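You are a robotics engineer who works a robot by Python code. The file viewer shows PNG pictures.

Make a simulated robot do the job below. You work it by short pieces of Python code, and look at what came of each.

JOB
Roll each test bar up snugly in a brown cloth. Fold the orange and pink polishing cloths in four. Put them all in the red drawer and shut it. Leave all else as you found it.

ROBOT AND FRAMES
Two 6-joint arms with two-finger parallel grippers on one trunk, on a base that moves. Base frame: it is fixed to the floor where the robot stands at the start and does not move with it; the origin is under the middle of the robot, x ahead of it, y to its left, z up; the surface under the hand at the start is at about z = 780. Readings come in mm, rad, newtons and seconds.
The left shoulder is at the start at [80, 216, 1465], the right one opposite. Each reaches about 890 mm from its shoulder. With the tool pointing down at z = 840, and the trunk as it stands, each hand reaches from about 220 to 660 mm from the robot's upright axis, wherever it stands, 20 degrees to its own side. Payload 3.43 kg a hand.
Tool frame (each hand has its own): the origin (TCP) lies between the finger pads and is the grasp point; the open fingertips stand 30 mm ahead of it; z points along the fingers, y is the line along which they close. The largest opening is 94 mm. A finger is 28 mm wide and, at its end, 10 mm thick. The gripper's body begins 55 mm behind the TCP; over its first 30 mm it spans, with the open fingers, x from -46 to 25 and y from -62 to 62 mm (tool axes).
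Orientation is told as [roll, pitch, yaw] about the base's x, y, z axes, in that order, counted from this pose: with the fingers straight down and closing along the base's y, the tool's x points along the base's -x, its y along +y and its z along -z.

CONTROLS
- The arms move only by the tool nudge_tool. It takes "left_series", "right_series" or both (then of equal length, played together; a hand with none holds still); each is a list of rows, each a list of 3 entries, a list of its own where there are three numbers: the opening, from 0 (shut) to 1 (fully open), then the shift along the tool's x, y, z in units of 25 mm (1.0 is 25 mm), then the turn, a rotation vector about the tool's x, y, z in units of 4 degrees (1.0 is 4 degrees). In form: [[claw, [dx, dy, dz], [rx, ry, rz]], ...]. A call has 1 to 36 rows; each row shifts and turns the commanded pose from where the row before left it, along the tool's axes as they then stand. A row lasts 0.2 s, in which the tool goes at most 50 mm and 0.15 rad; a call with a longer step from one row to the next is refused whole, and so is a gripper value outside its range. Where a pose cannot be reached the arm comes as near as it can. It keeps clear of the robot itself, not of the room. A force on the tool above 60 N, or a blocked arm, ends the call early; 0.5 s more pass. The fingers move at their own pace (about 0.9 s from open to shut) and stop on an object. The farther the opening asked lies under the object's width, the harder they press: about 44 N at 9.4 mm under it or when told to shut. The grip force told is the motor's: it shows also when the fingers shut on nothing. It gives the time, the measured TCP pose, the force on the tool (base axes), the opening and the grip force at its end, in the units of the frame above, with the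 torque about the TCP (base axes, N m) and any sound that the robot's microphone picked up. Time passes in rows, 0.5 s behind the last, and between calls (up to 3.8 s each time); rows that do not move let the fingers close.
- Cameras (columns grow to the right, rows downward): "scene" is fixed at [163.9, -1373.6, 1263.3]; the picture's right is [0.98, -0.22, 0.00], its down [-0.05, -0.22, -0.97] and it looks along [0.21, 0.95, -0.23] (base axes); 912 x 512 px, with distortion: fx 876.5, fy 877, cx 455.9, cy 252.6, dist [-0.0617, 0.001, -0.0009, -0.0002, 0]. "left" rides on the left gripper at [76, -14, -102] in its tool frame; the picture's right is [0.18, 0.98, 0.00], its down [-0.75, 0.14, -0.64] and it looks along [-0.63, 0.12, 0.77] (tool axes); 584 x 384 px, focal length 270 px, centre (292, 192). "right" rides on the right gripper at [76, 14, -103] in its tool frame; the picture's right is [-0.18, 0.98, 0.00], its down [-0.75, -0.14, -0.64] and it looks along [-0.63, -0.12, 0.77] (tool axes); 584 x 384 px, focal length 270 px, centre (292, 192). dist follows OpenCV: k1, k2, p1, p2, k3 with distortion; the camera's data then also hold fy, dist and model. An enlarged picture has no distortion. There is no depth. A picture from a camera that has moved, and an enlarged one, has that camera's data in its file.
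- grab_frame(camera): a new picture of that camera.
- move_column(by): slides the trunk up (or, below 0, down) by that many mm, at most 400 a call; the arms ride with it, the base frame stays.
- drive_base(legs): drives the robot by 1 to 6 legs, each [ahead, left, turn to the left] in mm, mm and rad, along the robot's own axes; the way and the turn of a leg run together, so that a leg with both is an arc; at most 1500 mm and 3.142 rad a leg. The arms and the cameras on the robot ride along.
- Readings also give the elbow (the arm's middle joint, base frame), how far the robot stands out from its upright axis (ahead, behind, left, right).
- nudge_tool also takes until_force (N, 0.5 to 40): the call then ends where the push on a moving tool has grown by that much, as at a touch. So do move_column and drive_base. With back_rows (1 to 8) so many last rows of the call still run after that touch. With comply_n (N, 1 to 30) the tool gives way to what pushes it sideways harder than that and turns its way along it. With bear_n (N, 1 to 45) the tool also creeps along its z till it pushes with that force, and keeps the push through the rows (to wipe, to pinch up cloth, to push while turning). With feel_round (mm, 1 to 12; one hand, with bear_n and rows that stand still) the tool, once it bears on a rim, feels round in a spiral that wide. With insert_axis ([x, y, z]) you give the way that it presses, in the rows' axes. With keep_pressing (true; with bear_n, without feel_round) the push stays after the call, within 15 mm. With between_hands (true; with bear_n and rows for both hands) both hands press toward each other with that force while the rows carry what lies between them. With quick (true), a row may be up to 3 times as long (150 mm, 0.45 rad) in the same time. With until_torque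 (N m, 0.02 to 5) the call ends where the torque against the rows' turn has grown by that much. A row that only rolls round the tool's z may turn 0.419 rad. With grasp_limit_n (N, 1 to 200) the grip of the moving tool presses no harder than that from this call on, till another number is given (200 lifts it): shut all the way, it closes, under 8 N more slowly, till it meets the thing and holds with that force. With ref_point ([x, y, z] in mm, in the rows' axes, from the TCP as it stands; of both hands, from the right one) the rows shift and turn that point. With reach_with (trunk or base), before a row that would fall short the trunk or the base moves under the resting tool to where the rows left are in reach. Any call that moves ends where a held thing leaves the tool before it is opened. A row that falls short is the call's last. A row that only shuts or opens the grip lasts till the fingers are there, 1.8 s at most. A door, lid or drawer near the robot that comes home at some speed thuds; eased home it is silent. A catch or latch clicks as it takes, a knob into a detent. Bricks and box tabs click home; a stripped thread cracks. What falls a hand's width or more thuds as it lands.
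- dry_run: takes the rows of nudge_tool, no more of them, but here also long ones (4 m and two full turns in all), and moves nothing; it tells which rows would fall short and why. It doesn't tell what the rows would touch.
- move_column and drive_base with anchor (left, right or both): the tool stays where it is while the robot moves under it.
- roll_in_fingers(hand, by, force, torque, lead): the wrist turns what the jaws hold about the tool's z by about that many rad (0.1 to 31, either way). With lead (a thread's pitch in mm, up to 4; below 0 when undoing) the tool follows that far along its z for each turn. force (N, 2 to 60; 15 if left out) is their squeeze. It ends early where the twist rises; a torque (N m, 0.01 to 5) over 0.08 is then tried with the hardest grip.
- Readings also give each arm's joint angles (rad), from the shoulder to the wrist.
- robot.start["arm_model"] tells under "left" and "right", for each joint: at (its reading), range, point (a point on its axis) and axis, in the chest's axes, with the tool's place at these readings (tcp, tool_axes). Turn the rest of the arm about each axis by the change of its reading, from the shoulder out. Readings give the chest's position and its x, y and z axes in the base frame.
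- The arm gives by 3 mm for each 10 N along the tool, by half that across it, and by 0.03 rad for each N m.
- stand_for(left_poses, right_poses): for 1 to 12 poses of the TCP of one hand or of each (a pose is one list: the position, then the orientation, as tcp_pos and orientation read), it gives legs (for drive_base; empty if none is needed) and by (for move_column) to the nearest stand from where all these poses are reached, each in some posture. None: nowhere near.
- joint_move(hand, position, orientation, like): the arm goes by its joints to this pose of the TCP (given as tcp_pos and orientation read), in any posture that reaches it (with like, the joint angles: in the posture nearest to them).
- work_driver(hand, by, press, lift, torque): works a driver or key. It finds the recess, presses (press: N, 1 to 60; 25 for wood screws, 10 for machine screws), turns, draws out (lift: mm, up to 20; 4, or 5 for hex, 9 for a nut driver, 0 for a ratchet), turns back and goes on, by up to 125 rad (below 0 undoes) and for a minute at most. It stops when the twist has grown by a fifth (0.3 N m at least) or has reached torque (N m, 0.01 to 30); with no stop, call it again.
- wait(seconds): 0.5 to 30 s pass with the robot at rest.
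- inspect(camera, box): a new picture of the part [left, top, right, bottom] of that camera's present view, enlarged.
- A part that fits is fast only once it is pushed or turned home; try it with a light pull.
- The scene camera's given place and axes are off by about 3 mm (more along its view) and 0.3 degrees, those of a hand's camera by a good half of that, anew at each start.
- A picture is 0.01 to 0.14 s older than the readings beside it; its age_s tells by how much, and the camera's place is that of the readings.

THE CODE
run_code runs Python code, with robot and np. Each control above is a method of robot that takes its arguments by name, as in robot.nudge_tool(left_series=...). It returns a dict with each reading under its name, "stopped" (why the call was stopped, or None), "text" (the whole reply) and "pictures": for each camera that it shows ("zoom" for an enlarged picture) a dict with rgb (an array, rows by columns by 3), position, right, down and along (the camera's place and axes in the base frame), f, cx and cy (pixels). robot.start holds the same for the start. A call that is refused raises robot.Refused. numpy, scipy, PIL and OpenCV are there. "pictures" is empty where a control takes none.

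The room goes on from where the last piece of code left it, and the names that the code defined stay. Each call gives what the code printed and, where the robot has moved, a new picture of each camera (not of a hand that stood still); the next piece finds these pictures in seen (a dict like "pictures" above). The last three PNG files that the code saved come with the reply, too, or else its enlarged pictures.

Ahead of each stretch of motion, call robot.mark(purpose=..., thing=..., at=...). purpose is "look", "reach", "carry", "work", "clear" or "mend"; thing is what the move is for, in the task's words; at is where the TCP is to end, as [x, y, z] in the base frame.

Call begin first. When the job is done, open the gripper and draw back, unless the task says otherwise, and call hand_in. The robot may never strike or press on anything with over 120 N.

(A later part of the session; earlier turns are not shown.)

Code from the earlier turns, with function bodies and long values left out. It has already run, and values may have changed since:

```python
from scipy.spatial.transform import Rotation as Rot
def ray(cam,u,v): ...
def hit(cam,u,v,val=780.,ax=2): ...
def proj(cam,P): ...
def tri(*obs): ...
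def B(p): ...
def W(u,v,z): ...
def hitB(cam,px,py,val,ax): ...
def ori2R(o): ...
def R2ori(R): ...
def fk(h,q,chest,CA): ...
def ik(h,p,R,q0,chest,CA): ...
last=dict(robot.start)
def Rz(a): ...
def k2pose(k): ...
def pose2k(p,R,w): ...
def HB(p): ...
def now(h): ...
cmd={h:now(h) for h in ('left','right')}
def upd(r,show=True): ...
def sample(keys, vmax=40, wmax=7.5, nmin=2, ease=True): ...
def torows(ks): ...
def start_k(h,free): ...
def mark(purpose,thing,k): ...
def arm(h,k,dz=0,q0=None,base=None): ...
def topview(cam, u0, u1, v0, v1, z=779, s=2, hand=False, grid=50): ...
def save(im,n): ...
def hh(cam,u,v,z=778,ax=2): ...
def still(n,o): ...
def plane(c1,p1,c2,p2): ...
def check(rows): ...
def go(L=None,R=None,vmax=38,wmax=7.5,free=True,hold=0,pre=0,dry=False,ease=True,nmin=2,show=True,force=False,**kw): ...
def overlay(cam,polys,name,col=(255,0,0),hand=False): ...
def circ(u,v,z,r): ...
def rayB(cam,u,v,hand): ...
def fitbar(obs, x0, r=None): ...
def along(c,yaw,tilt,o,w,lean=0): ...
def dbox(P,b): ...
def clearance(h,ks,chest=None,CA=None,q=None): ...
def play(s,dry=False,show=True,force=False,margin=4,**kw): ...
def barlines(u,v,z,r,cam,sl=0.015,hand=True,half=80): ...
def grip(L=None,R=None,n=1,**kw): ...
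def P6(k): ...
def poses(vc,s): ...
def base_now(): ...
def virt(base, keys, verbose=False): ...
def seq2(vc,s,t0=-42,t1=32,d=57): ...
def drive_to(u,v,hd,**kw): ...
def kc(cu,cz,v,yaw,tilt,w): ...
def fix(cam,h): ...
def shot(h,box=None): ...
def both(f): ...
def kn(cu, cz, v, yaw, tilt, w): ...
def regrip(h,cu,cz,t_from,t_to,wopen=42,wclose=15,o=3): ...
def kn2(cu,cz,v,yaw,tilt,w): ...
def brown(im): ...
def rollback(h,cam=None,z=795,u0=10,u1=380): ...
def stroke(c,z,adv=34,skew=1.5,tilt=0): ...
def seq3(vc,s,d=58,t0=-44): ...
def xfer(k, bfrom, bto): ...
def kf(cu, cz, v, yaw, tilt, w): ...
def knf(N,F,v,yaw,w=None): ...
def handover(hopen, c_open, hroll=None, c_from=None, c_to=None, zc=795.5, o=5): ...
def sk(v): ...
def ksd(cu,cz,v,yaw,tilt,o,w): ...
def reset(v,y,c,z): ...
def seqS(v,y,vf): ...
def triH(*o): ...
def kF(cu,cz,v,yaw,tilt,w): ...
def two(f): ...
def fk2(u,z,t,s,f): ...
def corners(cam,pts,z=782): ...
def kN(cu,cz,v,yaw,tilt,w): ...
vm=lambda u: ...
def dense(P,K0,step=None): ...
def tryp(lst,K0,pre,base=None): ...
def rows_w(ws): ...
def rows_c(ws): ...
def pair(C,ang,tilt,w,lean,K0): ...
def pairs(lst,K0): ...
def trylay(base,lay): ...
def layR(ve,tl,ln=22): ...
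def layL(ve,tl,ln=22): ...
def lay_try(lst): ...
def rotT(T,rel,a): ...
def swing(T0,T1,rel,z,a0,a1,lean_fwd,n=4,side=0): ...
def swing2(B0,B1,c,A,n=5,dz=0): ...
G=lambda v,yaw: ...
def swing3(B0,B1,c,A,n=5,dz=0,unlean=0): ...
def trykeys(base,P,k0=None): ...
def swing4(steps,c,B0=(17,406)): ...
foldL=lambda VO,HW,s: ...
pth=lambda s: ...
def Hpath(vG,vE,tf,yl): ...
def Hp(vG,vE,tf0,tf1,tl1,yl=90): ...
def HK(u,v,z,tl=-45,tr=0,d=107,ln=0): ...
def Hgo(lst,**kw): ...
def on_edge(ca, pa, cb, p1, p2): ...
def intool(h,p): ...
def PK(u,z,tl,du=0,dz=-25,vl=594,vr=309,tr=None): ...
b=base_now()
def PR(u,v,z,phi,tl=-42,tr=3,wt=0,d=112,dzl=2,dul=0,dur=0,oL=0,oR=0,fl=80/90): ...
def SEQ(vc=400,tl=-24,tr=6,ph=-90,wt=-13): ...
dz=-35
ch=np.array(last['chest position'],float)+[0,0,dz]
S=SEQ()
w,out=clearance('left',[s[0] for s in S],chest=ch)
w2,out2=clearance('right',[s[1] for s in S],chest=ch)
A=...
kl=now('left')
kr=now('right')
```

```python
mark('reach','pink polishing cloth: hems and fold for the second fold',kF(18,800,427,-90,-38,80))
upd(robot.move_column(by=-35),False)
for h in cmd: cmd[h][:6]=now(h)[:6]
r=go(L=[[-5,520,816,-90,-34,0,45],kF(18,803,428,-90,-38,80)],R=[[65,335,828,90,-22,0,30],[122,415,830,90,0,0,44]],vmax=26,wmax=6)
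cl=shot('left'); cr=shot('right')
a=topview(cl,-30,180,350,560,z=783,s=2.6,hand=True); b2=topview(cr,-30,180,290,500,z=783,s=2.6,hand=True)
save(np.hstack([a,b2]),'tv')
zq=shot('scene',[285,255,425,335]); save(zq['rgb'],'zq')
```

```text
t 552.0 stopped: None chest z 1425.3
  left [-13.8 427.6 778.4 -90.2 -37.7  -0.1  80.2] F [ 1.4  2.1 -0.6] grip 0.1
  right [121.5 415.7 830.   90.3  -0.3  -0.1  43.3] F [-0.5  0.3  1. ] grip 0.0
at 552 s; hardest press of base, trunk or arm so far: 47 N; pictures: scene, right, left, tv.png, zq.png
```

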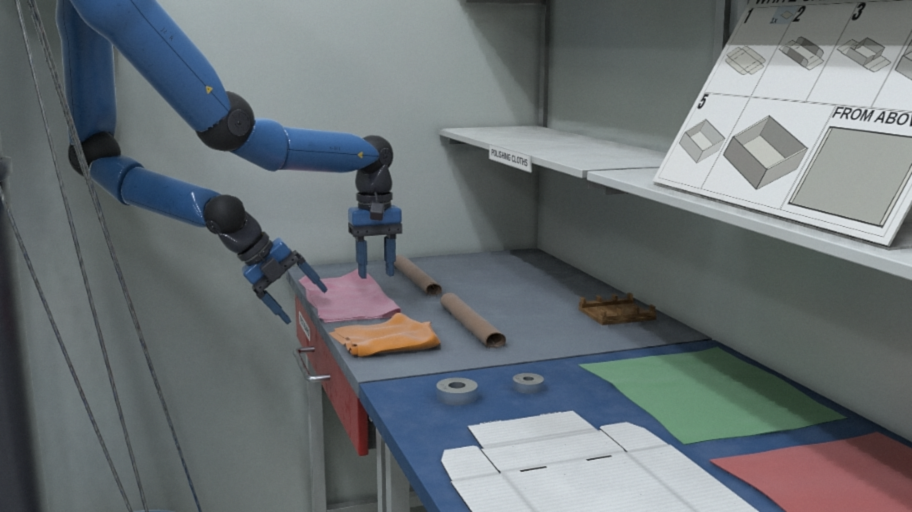

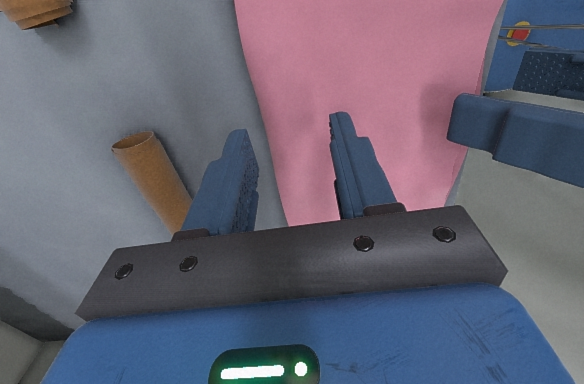

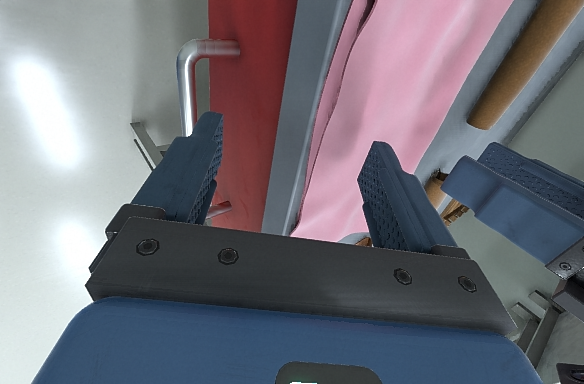

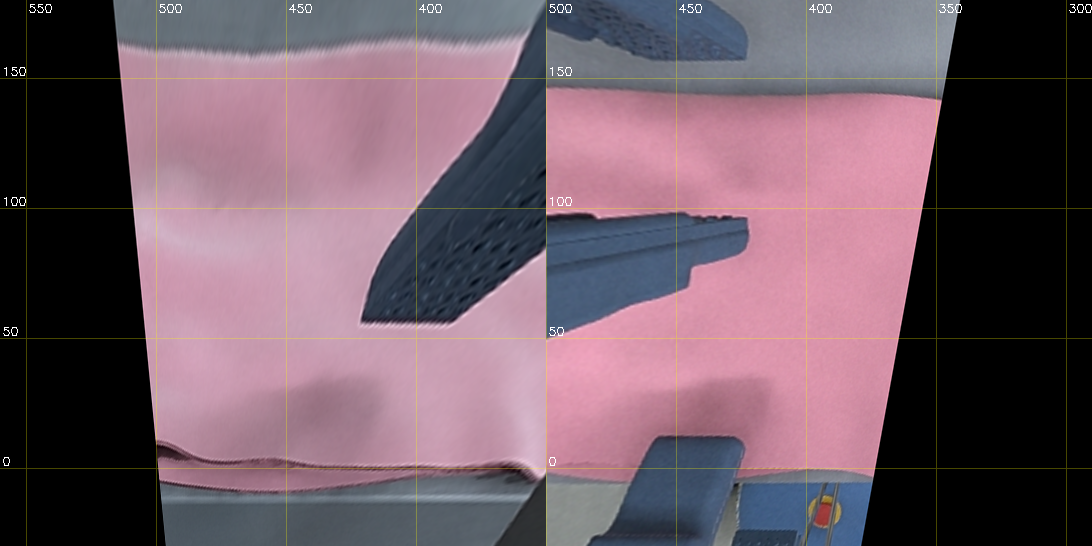

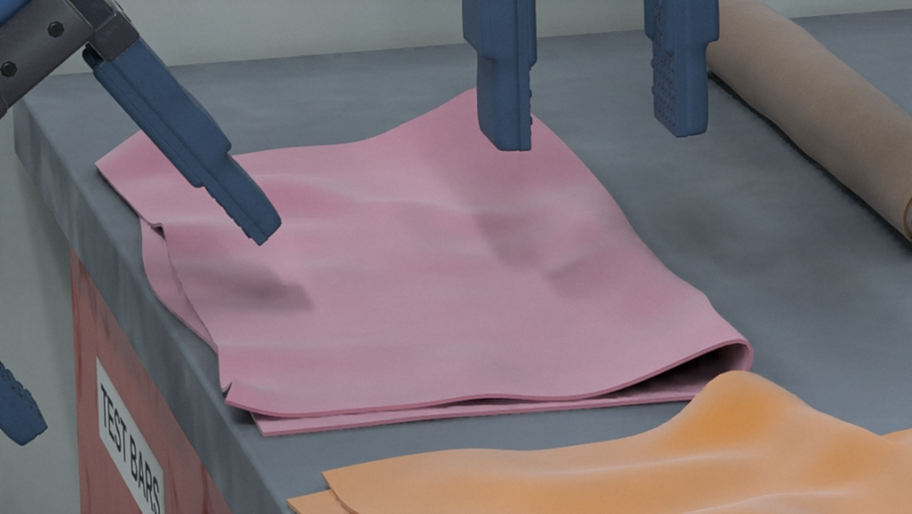

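```python
mark('work','pink polishing cloth: slide the hems over the edge',kF(-1.5,781.6,427,-90,-38,80))
r=go(L=[kF(17,790,427,-90,-38,80),kF(17,781.6,427,-90,-38,80)],R=[[118,417,822,90,0,0,44],[116,418,818,90,0,0,44]],vmax=[10,5],hold=1,show=True)
r=go(L=[kF(-1.5,781.6,427,-90,-38,80)],R=[[112,419,812,90,0,0,44]],vmax=6,free=False,hold=1)
cl=shot('left'); cr=shot('right')
a=topview(cl,-50,160,350,560,z=783,s=2.6,hand=True); b2=topview(cr,-50,160,290,500,z=783,s=2.6,hand=True)
save(np.hstack([a,b2]),'tv')
zq=shot('scene',[275,255,415,335]); save(zq['rgb'],'zq')
```

```text
t 553.2 stopped: None chest z 1425.3
  left [-14.6 427.1 757.8 -90.2 -38.4  -0.3  80.3] F [2.2 1.5 1.4] grip 0.8
  right [115.5 417.9 818.4  89.8   0.1   0.1  43.3] F [-0.8  0.9  1.2] grip 0.1
t 554.6 stopped: None chest z 1425.3
  left [-32.4 427.  757.6 -90.2 -38.6  -0.4  80.4] F [3.6 1.5 1.3] grip 1.1
  right [111.4 419.1 812.1  89.8   0.1   0.1  43.3] F [-0.7 -0.4  1.8] grip 0.0
at 555 s; hardest press of base, trunk or arm so far: 47 N; pictures: scene, right, left, tv.png, zq.png
```

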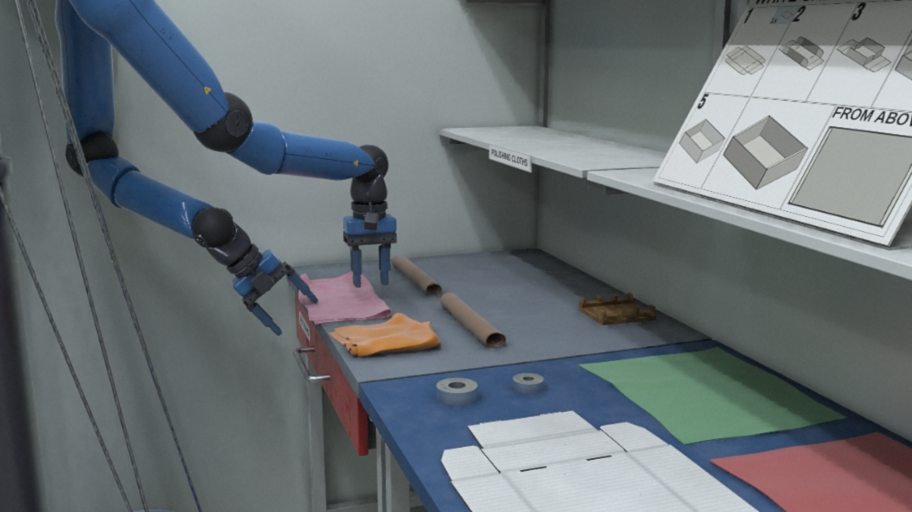

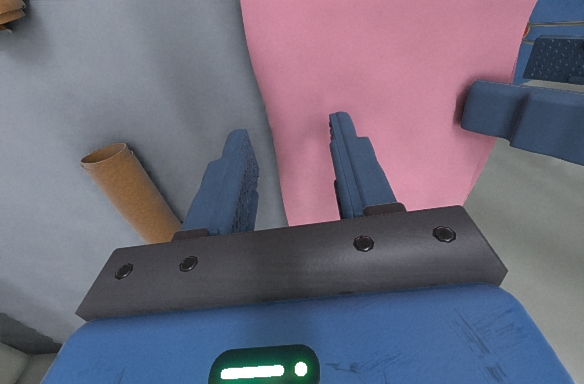

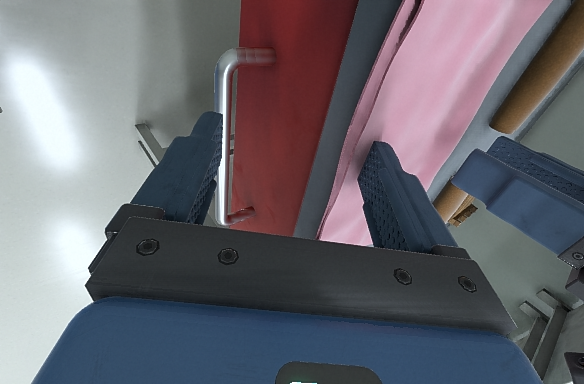

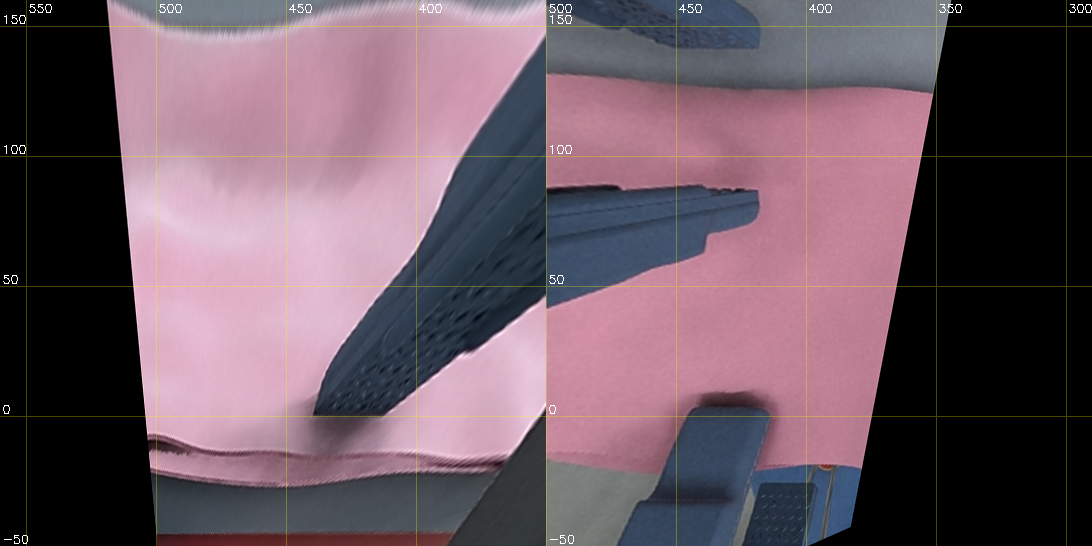

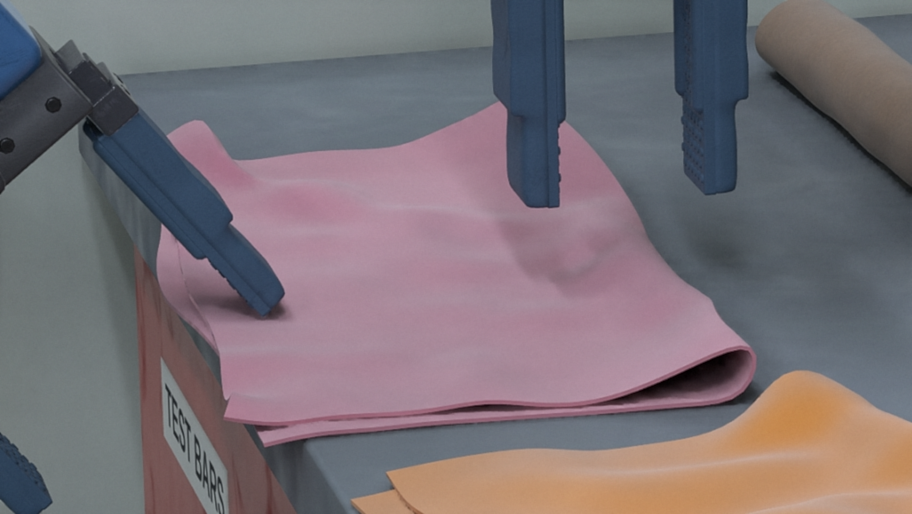

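```python
mark('reach','pink polishing cloth: hems and fold',[-4,427,788.5,-90,-46,0,0])
L=[kF(6,792,427,-90,-39,80),kN(-14,750,427,-90,-46,66),kN(-12,764,427,-90,-46,56),kN(-12.5,777,427,-90,-46,42),[-4.5,427,788.5,-90,-46,0,26]]
R=[[112,419,808,90,0,0,44],[112,419,800,90,0,0,44],[112,419,793,90,0,0,44],[112,419,788,90,0,0,44],[112,419,784.5,90,0,0,44]]
r=go(L=L,R=R,vmax=[8,9,6,5,4],wmax=3,free=False,hold=3)
zq=shot('scene',[275,255,415,335]); save(zq['rgb'],'zq')
zl=shot('left',[220,80,380,220]); zr=shot('right',[210,60,380,220]); save(np.hstack([zl['rgb'],zr['rgb']]),'h')
```

```text
t 558.0 stopped: None chest z 1425.3
  left [ -4.8 427.  788.  -90.3 -46.2  -0.1  26.2] F [ 1.7 -0.4 -1.9] grip 0.1
  right [112.  418.7 784.9  89.8   0.1   0.1  43.3] F [-1.8  1.   0.1] grip 0.1
  > left_mean force: [2.24, -0.64, -1.33]
  > right_mean force: [-1.9, 0.87, 0.14]
at 558 s; hardest press of base, trunk or arm so far: 47 N; pictures: scene, right, left, zq.png, h.png
```

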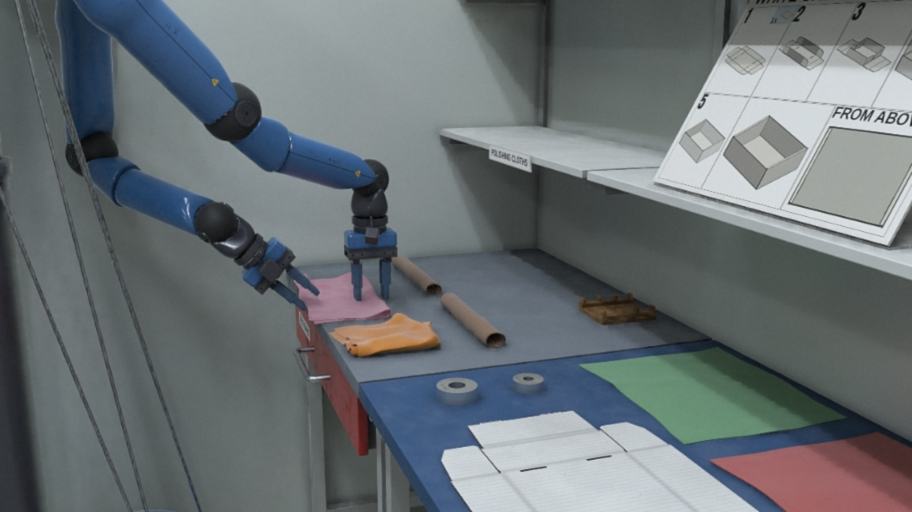

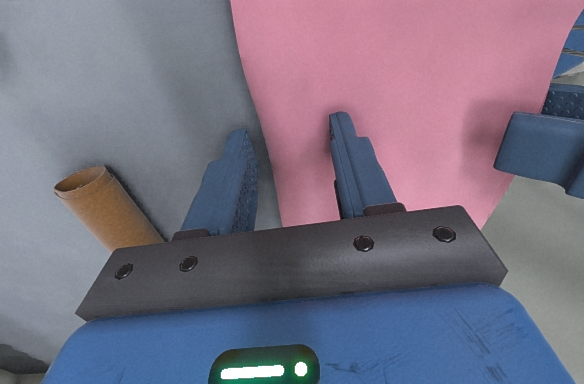

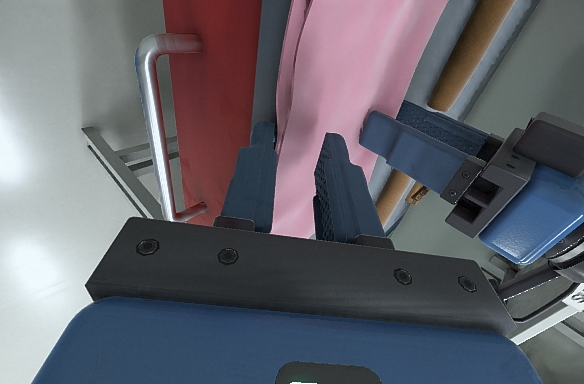

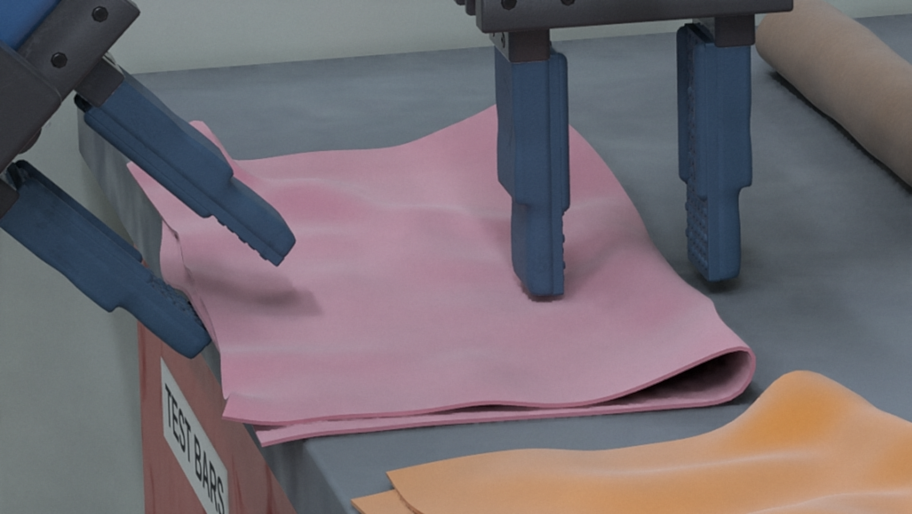

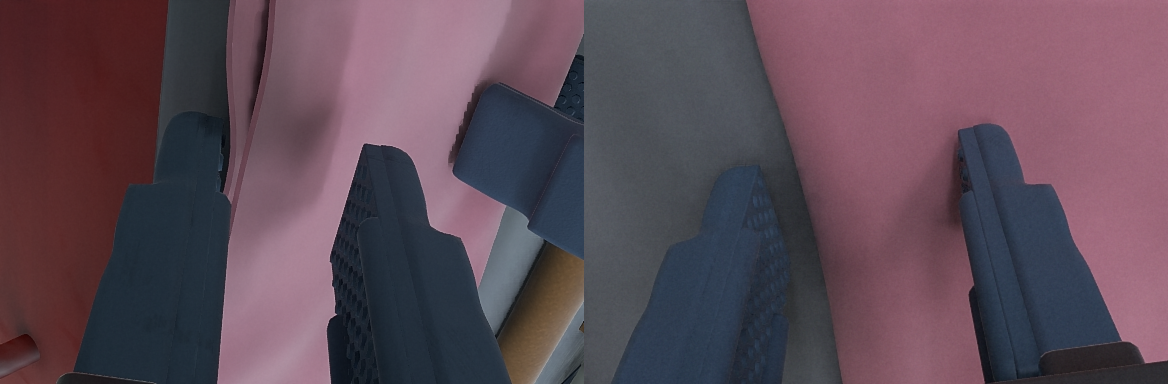

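```python
r=go(L=[[-3.5,427,788.5,-90,-46,0,12],[-2.5,427,788.2,-90,-46,0,0]],vmax=2,nmin=4,ease=False,free=False,hold=2,show=False)
r=go(R=[[108,419,784.3,90,0,0,22],[104,419,784.3,90,0,0,0]],vmax=1.6,nmin=5,ease=False,free=False,hold=3)
zq=shot('scene',[275,255,415,335]); save(zq['rgb'],'zq')
zl=shot('left',[240,80,380,190]); zr=shot('right',[220,70,360,180]); save(np.hstack([zl['rgb'],zr['rgb']]),'h')
```

```text
t 562.4 stopped: None chest z 1425.3
  left [ -2.9 427.  789.  -90.3 -46.5  -0.    2.8] F [0.4 0.3 1.7] grip 22.5
  right [104.  418.9 784.5  89.8  -0.    0.1   2. ] F [-0.5  0.7  2.2] grip 44.0
  > left_mean force: [0.36, 0.31, 1.76]
  > right_mean force: [-0.55, 0.73, 1.89]
at 562 s; hardest press of base, trunk or arm so far: 47 N; pictures: scene, right, left, zq.png, h.png
```

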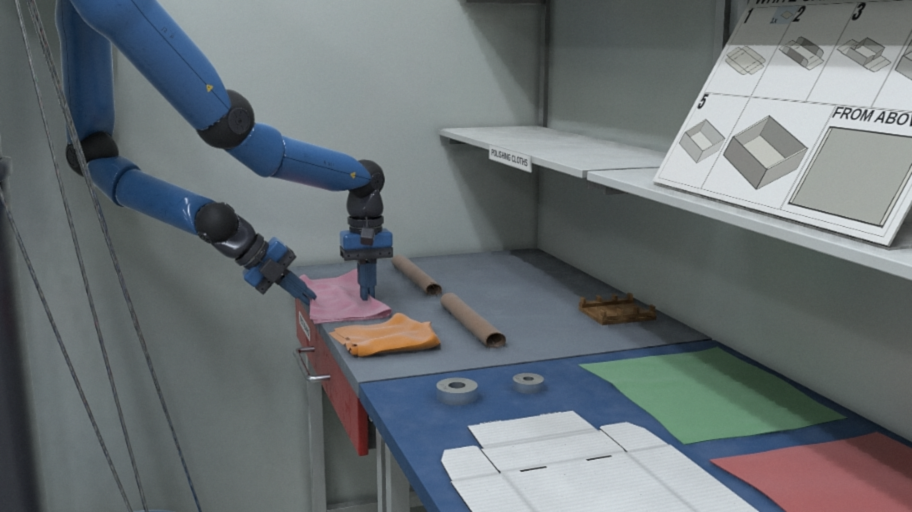

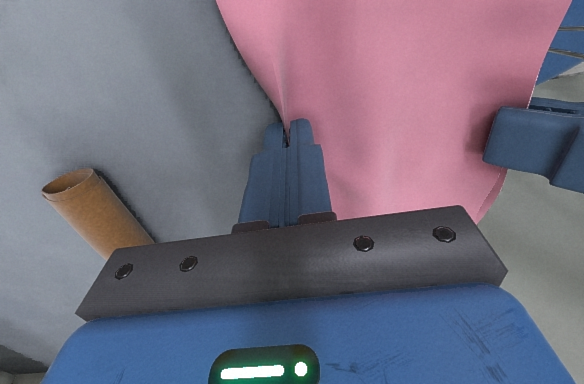

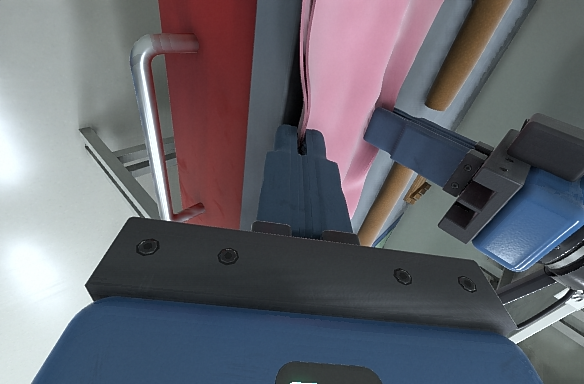

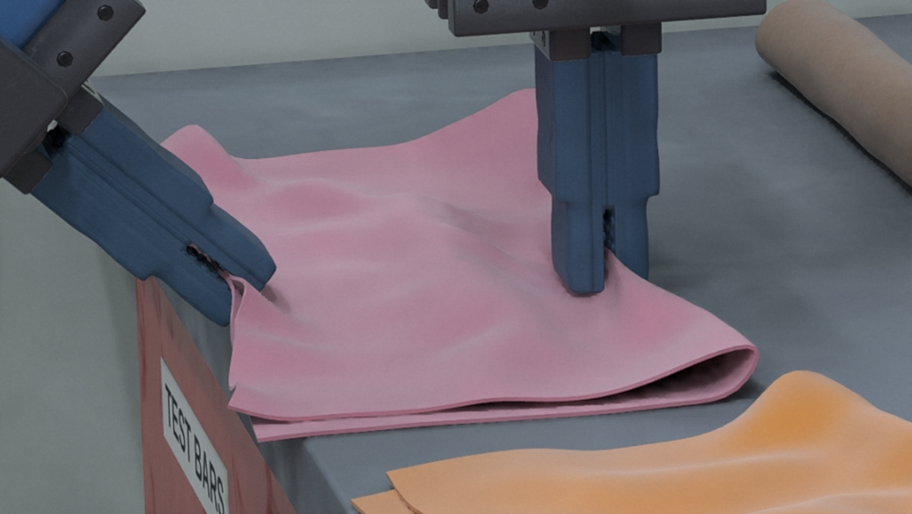

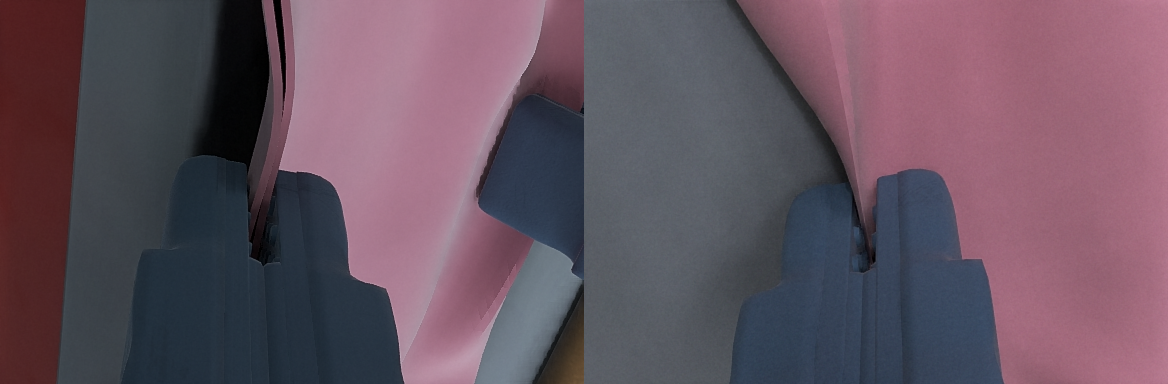

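```python
D=107
def PQ(u,v,z,phi,tl,tr,wt=0,**k): 
    p=PR(u,v,z,phi,tl,tr,wt,d=k.pop('d',D),**k); return p
def Pgo(lst,**kw): return go(L=[p[0] for p in lst],R=[p[1] for p in lst],**kw)
S1=[PQ(50.5,423,810,-4,-45,0,d=106,dzl=3),PQ(50,423,875,-5,-42,0,-2,d=106),PQ(46,421,962,-16,-35,0,-8,d=106)]
mark('work','pink polishing cloth: second fold',PQ(135,400,800,-90,-24,6,-5)[0])
r=Pgo(S1,vmax=[10,20,20],wmax=5,hold=2)
zq=shot('scene',[270,190,430,330]); save(zq['rgb'],'zq')
```

```text
t 565.3 stopped: None chest z 1425.2
  left [  -3.9  436.4  963.6 -107.2  -33.7  -10.     2.7] F [ 2.9 -1.3 -1.5] grip 22.9
  right [ 96.5 405.9 962.   74.   -8.1  -0.1   2.2] F [-0.7  2.5 -0.5] grip 23.0
  > left_mean force: [2.7, -0.86, -1.72]
  > right_mean force: [-1.34, 2.01, -0.06]
at 566 s; hardest press of base, trunk or arm so far: 47 N; pictures: scene, right, left, zq.png
```

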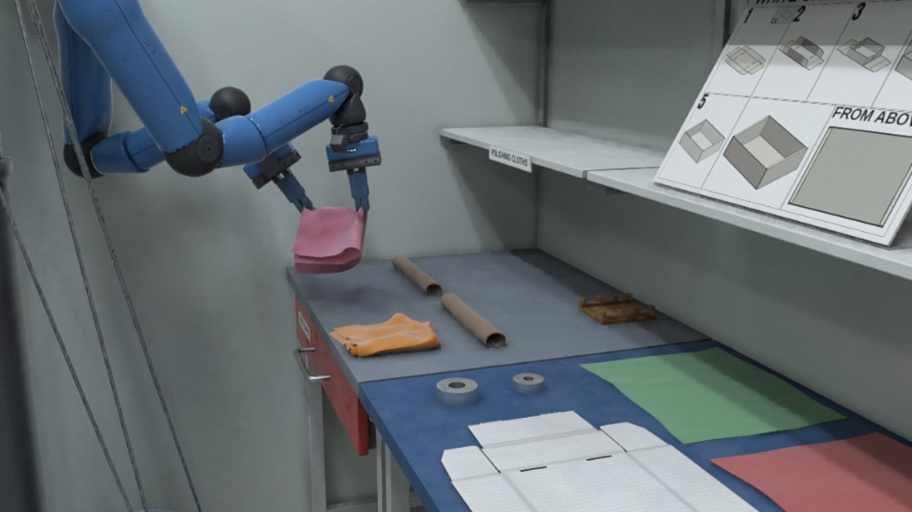

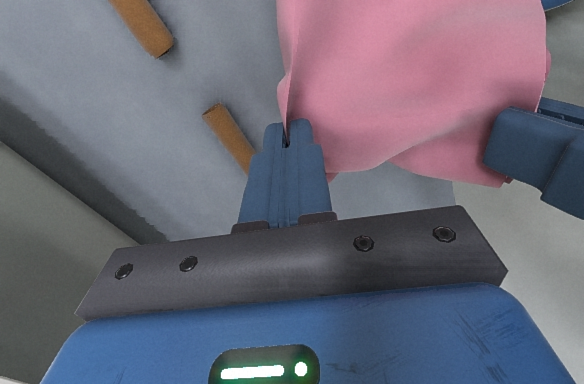

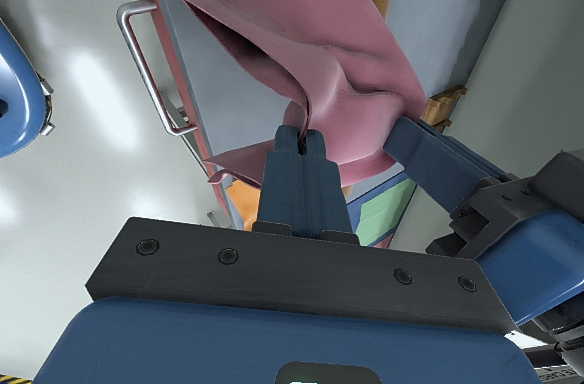

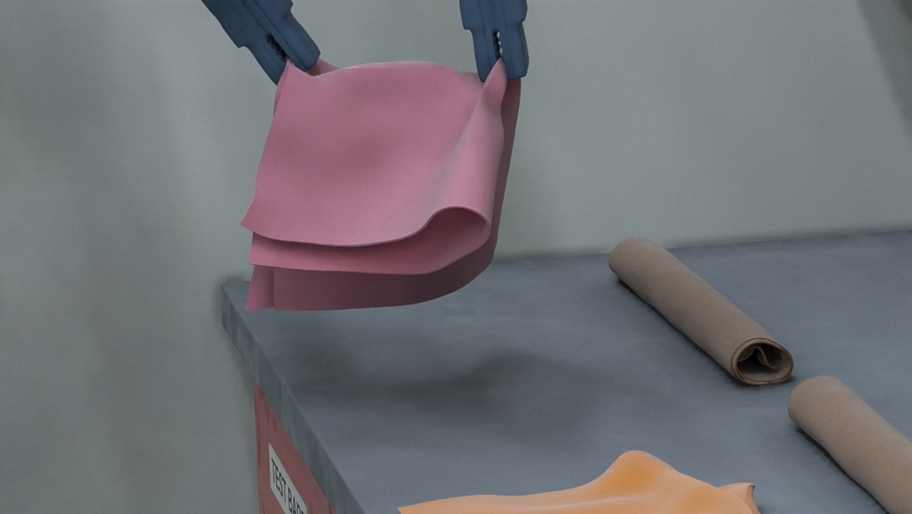

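```python
S2=[PQ(10,412,968,-50,-32,2,-12,d=106),PQ(-45,402,966,-84,-30,4,-13,d=106),PQ(-85,400,955,-92,-28,6,-13,d=106)]
r=Pgo(S2,vmax=18,wmax=6,hold=2)
zq=shot('scene',[200,170,400,350]); save(zq['rgb'],'zq')
```

```text
t 570.5 stopped: None chest z 1425.3
  left [ -83.7  453.1  956.9 -172.5   -3.8  -28.     2.7] F [ 0.5  2.5 -0.6] grip 22.2
  right [-86.9 346.7 954.8  -0.6 -13.    6.    2.3] F [-1.4  0.   0.9] grip 22.8
  > left_mean force: [0.77, 2.03, -0.87]
  > right_mean force: [-0.61, -0.16, 1.11]
at 571 s; hardest press of base, trunk or arm so far: 47 N; pictures: scene, right, left, zq.png
```

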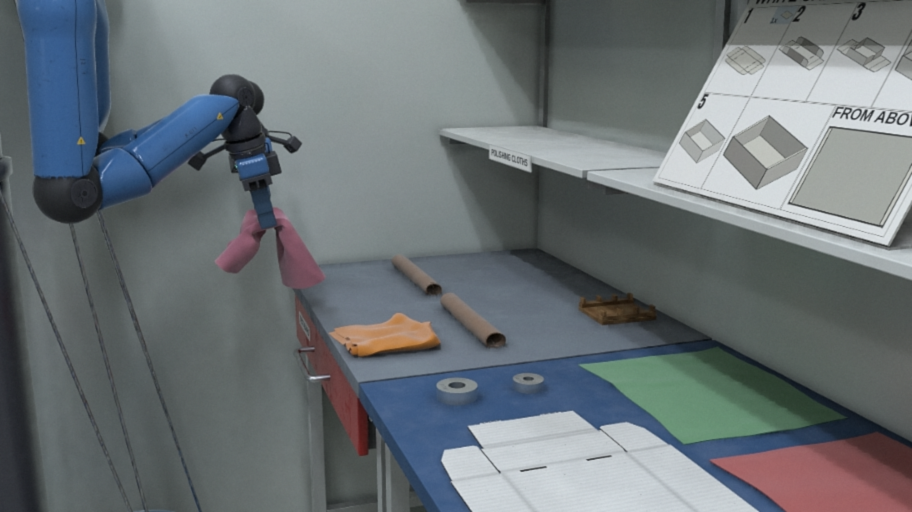

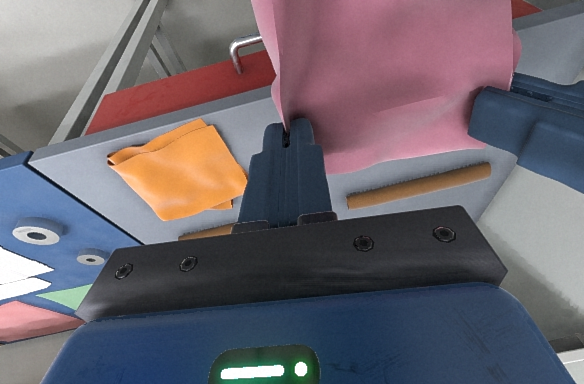

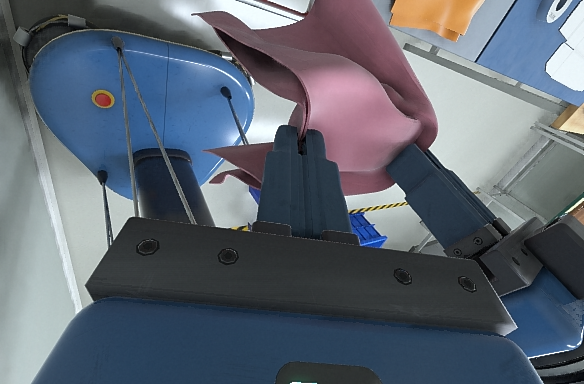

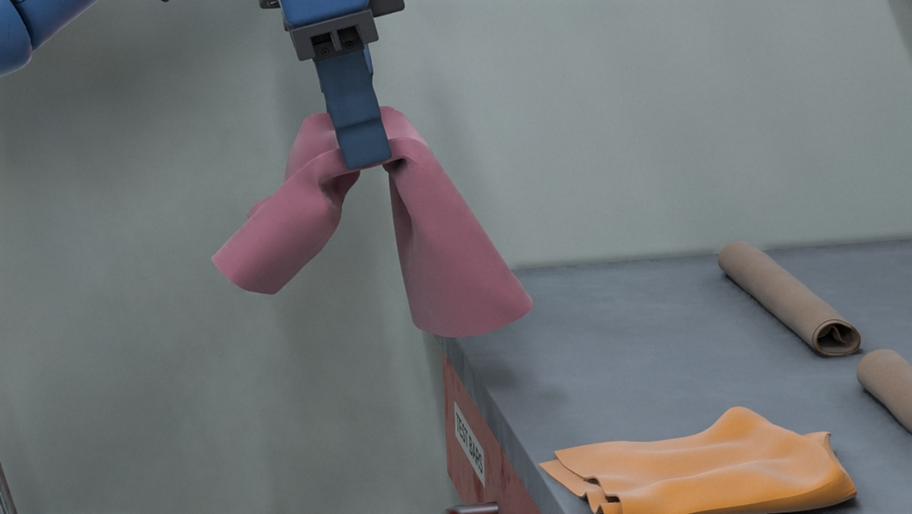

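```python
for p in [(532,303),(460,336),(415,325),(212,258),(272,293)]: print(p,hitB(zq,*p,360,1).round(0))
S3=[PQ(-120,400,925,-92,-28,6,-10,d=106),PQ(-128,400,858,-92,-28,6,-5,d=106),PQ(-70,400,856,-92,-28,6,-3,d=106),PQ(-5,400,872,-92,-26,6,-3,d=106),PQ(50,400,880,-92,-24,6,-4,d=106),PQ(85,400,868,-92,-24,6,-5,d=106),PQ(140,400,798,-92,-22,6,-5,d=106)]
Pgo(S3,vmax=14,dry=True);
```

```text
(532, 303) [ 20. 360. 849.]
(460, 336) [-28. 360. 831.]
(415, 325) [-56. 360. 841.]
(212, 258) [-179.  360.  895.]
(272, 293) [-144.  360.  870.]
left clearance [(58.2, ('upperarm', 'wallL'), 8), (65.2, ('fore', 'wallL'), 8), (75.6, ('body', 'bench'), 31)] ikerr 0.0 q_end [-0.15, 0.49, 0.0, 0.87, 0.39, -1.26, -2.95]
right clearance [(93.4, ('body', 'bench'), 31), (114.7, ('wrist', 'bench'), 31), (126.9, ('cam', 'bench'), 31)] ikerr 0.0 q_end [-0.28, 0.48, 0.0, 0.92, 0.08, -1.28, 0.29]
rows 32 reach ok
at 571 s; hardest press of base, trunk or arm so far: 47 N; pictures: scene
```

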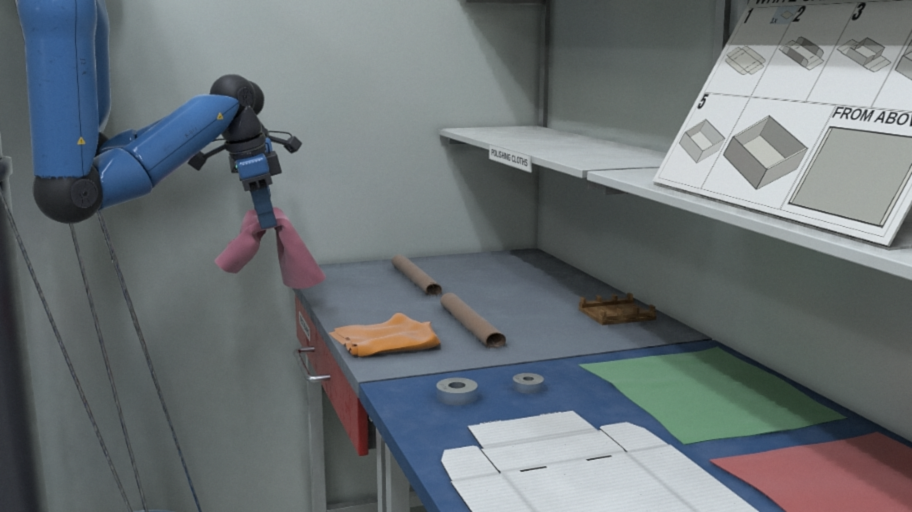

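```python
r=Pgo(S3[:4],vmax=[16,16,14,14],hold=0)
zq=shot('scene',[230,230,390,350]); save(zq['rgb'],'zq')
```

```text
t 575.4 stopped: None chest z 1425.2
  left [  -2.8  453.3  874.1 -172.8   -3.7  -25.5    2.7] F [-0.2 -1.8 -0.5] grip 22.5
  right [ -6.6 347.4 871.9  -1.6  -3.3   6.3   2.3] F [-0.7  0.4 -1. ] grip 22.5
at 576 s; hardest press of base, trunk or arm so far: 47 N; pictures: scene, right, left, zq.png
```

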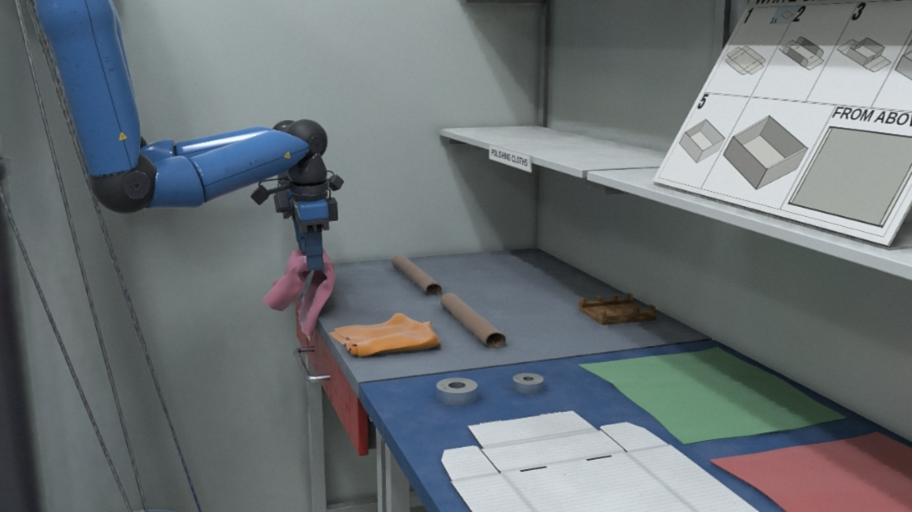

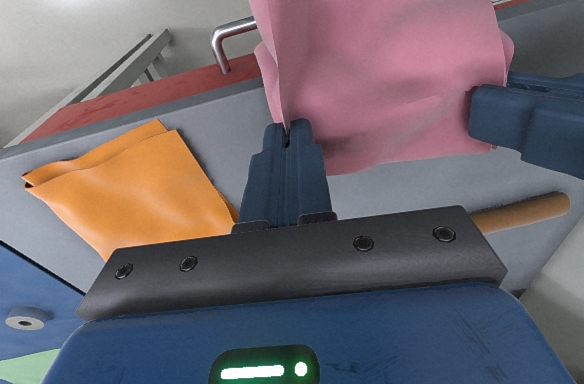

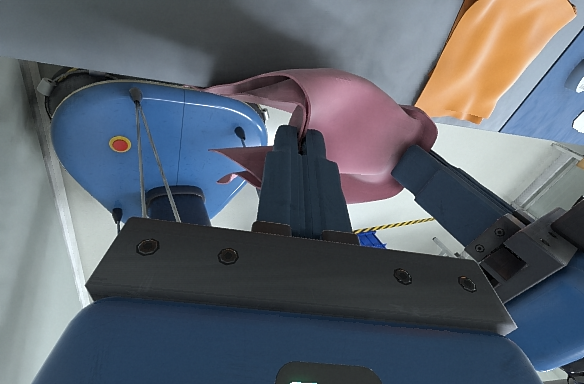

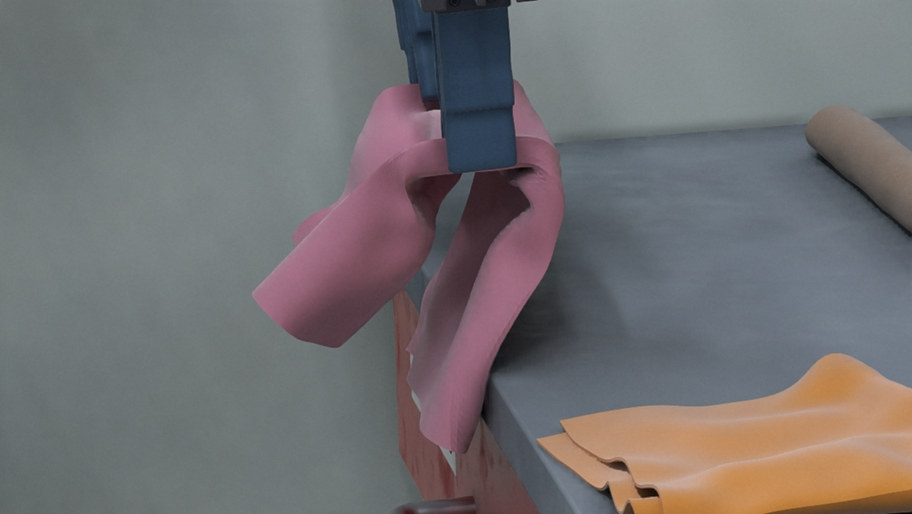

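```python
r=Pgo([PQ(45,400,880,-92,-24,6,-4,d=106),PQ(85,400,878,-92,-24,6,-5,d=106)],vmax=12,hold=1)
zq=shot('scene',[280,240,420,340]); save(zq['rgb'],'zq')
```

```text
t 578.3 stopped: None chest z 1425.3
  left [  86.8  452.9  880.  -172.5   -3.2  -24.     2.7] F [-0.2 -0.9 -3.4] grip 22.5
  right [ 83.3 347.1 878.2  -1.2  -5.1   6.2   2.3] F [-1.   1.5 -1.3] grip 23.0
at 578 s; hardest press of base, trunk or arm so far: 47 N; pictures: scene, right, left, zq.png
```

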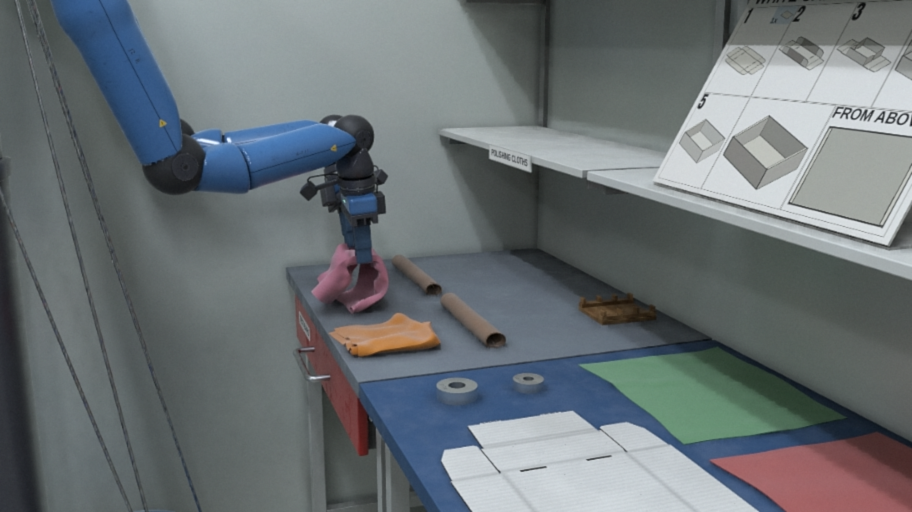

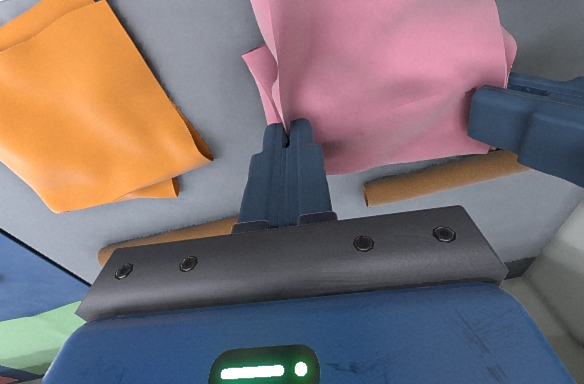

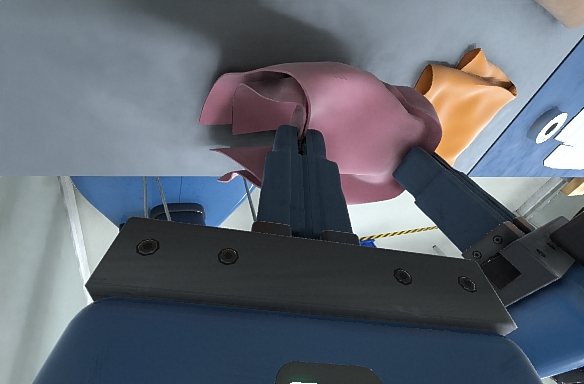

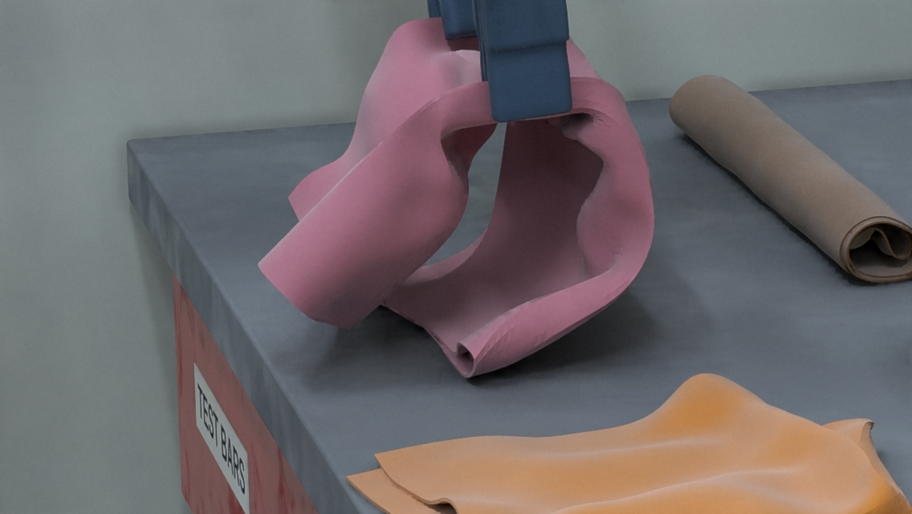

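```python
cl=shot('left'); cr=shot('right')
print('bottom left',hh(cl,200,123,781.5),hh(cl,233,134,783),'bottom right',hh(cr,243,55,786),hitB(zq,470,378,779,2),triH((cr,243,55),(zq,472,360)))
print('top left',triH((cl,209,149),(zq,290,197)),'top right',hitB(zq,259,265,350,1),hitB(zq,340,328,360,1))
print('roll L',hh(cr,366,195,796))
```

```text
bottom left [ 47.5 483.1 781.5] [ 40.9 454.3 783. ] bottom right [ 58.5 326.  786. ] [ 62.7 339.3 779. ] (array([ 59.3, 326.2, 789.4]), [1.7, 1.7])
top left (array([ 31. , 481.7, 809.8]), [8.5, 8.5]) top right [-10.3 350.  825.3] [ 19.7 360.  796.2]
roll L [231.7 413.5 796. ]
at 578 s; hardest press of base, trunk or arm so far: 47 N; pictures: none, as the robot has not moved
```

```python
S4=[PQ(100,400,850,-92,-24,6,-5,d=106,fl=78/90),PQ(128,400,824,-92,-24,6,-5,d=106,fl=76/90),PQ(152,400,808,-92,-24,6,-5,d=106,fl=74/90)]
Pgo(S4+[PQ(175,400,798,-92,-24,6,-5,d=106,fl=72/90)],vmax=10,dry=True)
r=Pgo(S4,vmax=10,hold=1)
zq=shot('scene',[290,255,430,335]); save(zq['rgb'],'zq')
```

```text
left clearance [(72.4, ('body', 'bench'), 13), (77.2, ('upperarm', 'wallL'), 13), (103.2, ('fore', 'wallL'), 0)] ikerr 0.0 q_end [-0.13, 0.59, 0.0, 0.68, 0.42, -1.13, -2.88]
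right clearance [(93.4, ('body', 'bench'), 13), (114.7, ('wrist', 'bench'), 13), (126.9, ('cam', 'bench'), 13)] ikerr 0.0 q_end [-0.26, 0.64, 0.0, 0.63, 0.08, -1.16, 0.26]
rows 14 reach ok
t 581.4 stopped: None chest z 1425.3
  left [ 154.2  453.2  809.8 -167.    -5.8  -23.1    2.7] F [-0.7 -0.5 -0.4] grip 22.2
  right [150.1 346.6 808.   -1.7  -5.1   6.1   2.3] F [-0.5  1.   0.3] grip 23.0
at 581 s; hardest press of base, trunk or arm so far: 47 N; pictures: scene, right, left, zq.png
```

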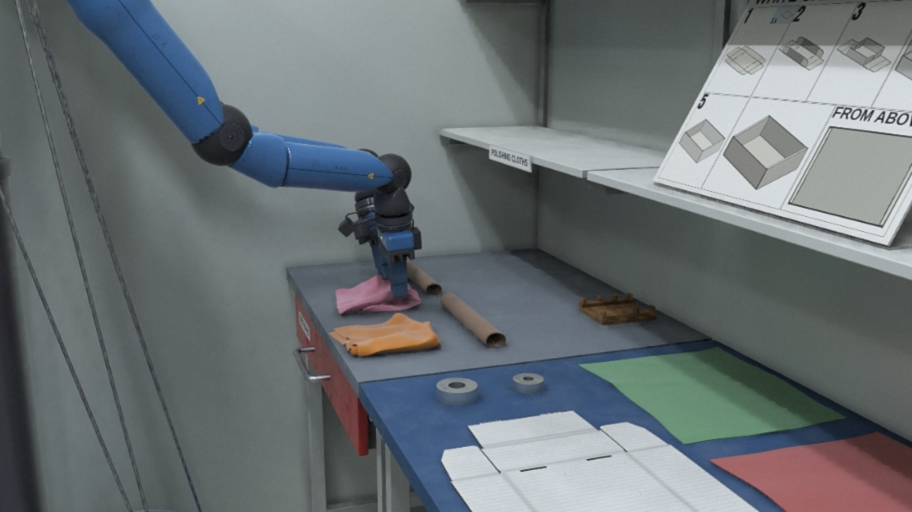

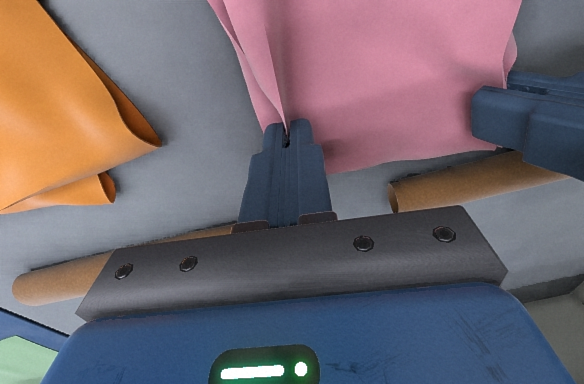

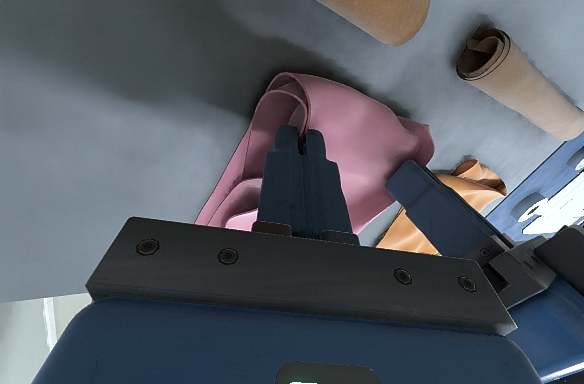

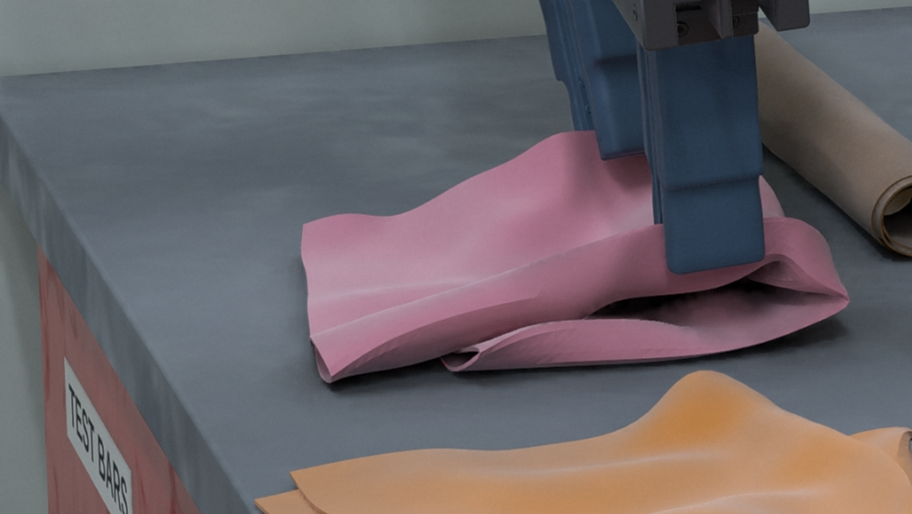

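```python
print('top right',hitB(zq,330,380,779,2),'bottom right',hitB(zq,455,371,779,2),'top left',hitB(zq,303,225,782,2),hitB(zq,303,225,480,1),hitB(zq,310,330,780,2),'spine',hitB(zq,848,298,330,1))
cl=shot('left'); print('spine left',hh(cl,285,73,795),hh(cl,330,88,797),hh(cl,400,115,797), 'roll',hh(cl,390,40,796))
```

```text
top right [ 40.2 343.  779. ] bottom right [ 76.4 340.  779. ] top left [ 62.8 498.7 782. ] [ 59.4 480.  787.3] [ 43.8 391.  780. ] spine [192.7 330.  792.9]
spine left [187.4 468.8 795. ] [188.4 440.5 797. ] [187.6 375.1 797. ] roll [221.8 417.2 796. ]
at 581 s; hardest press of base, trunk or arm so far: 47 N; pictures: none, as the robot has not moved
```

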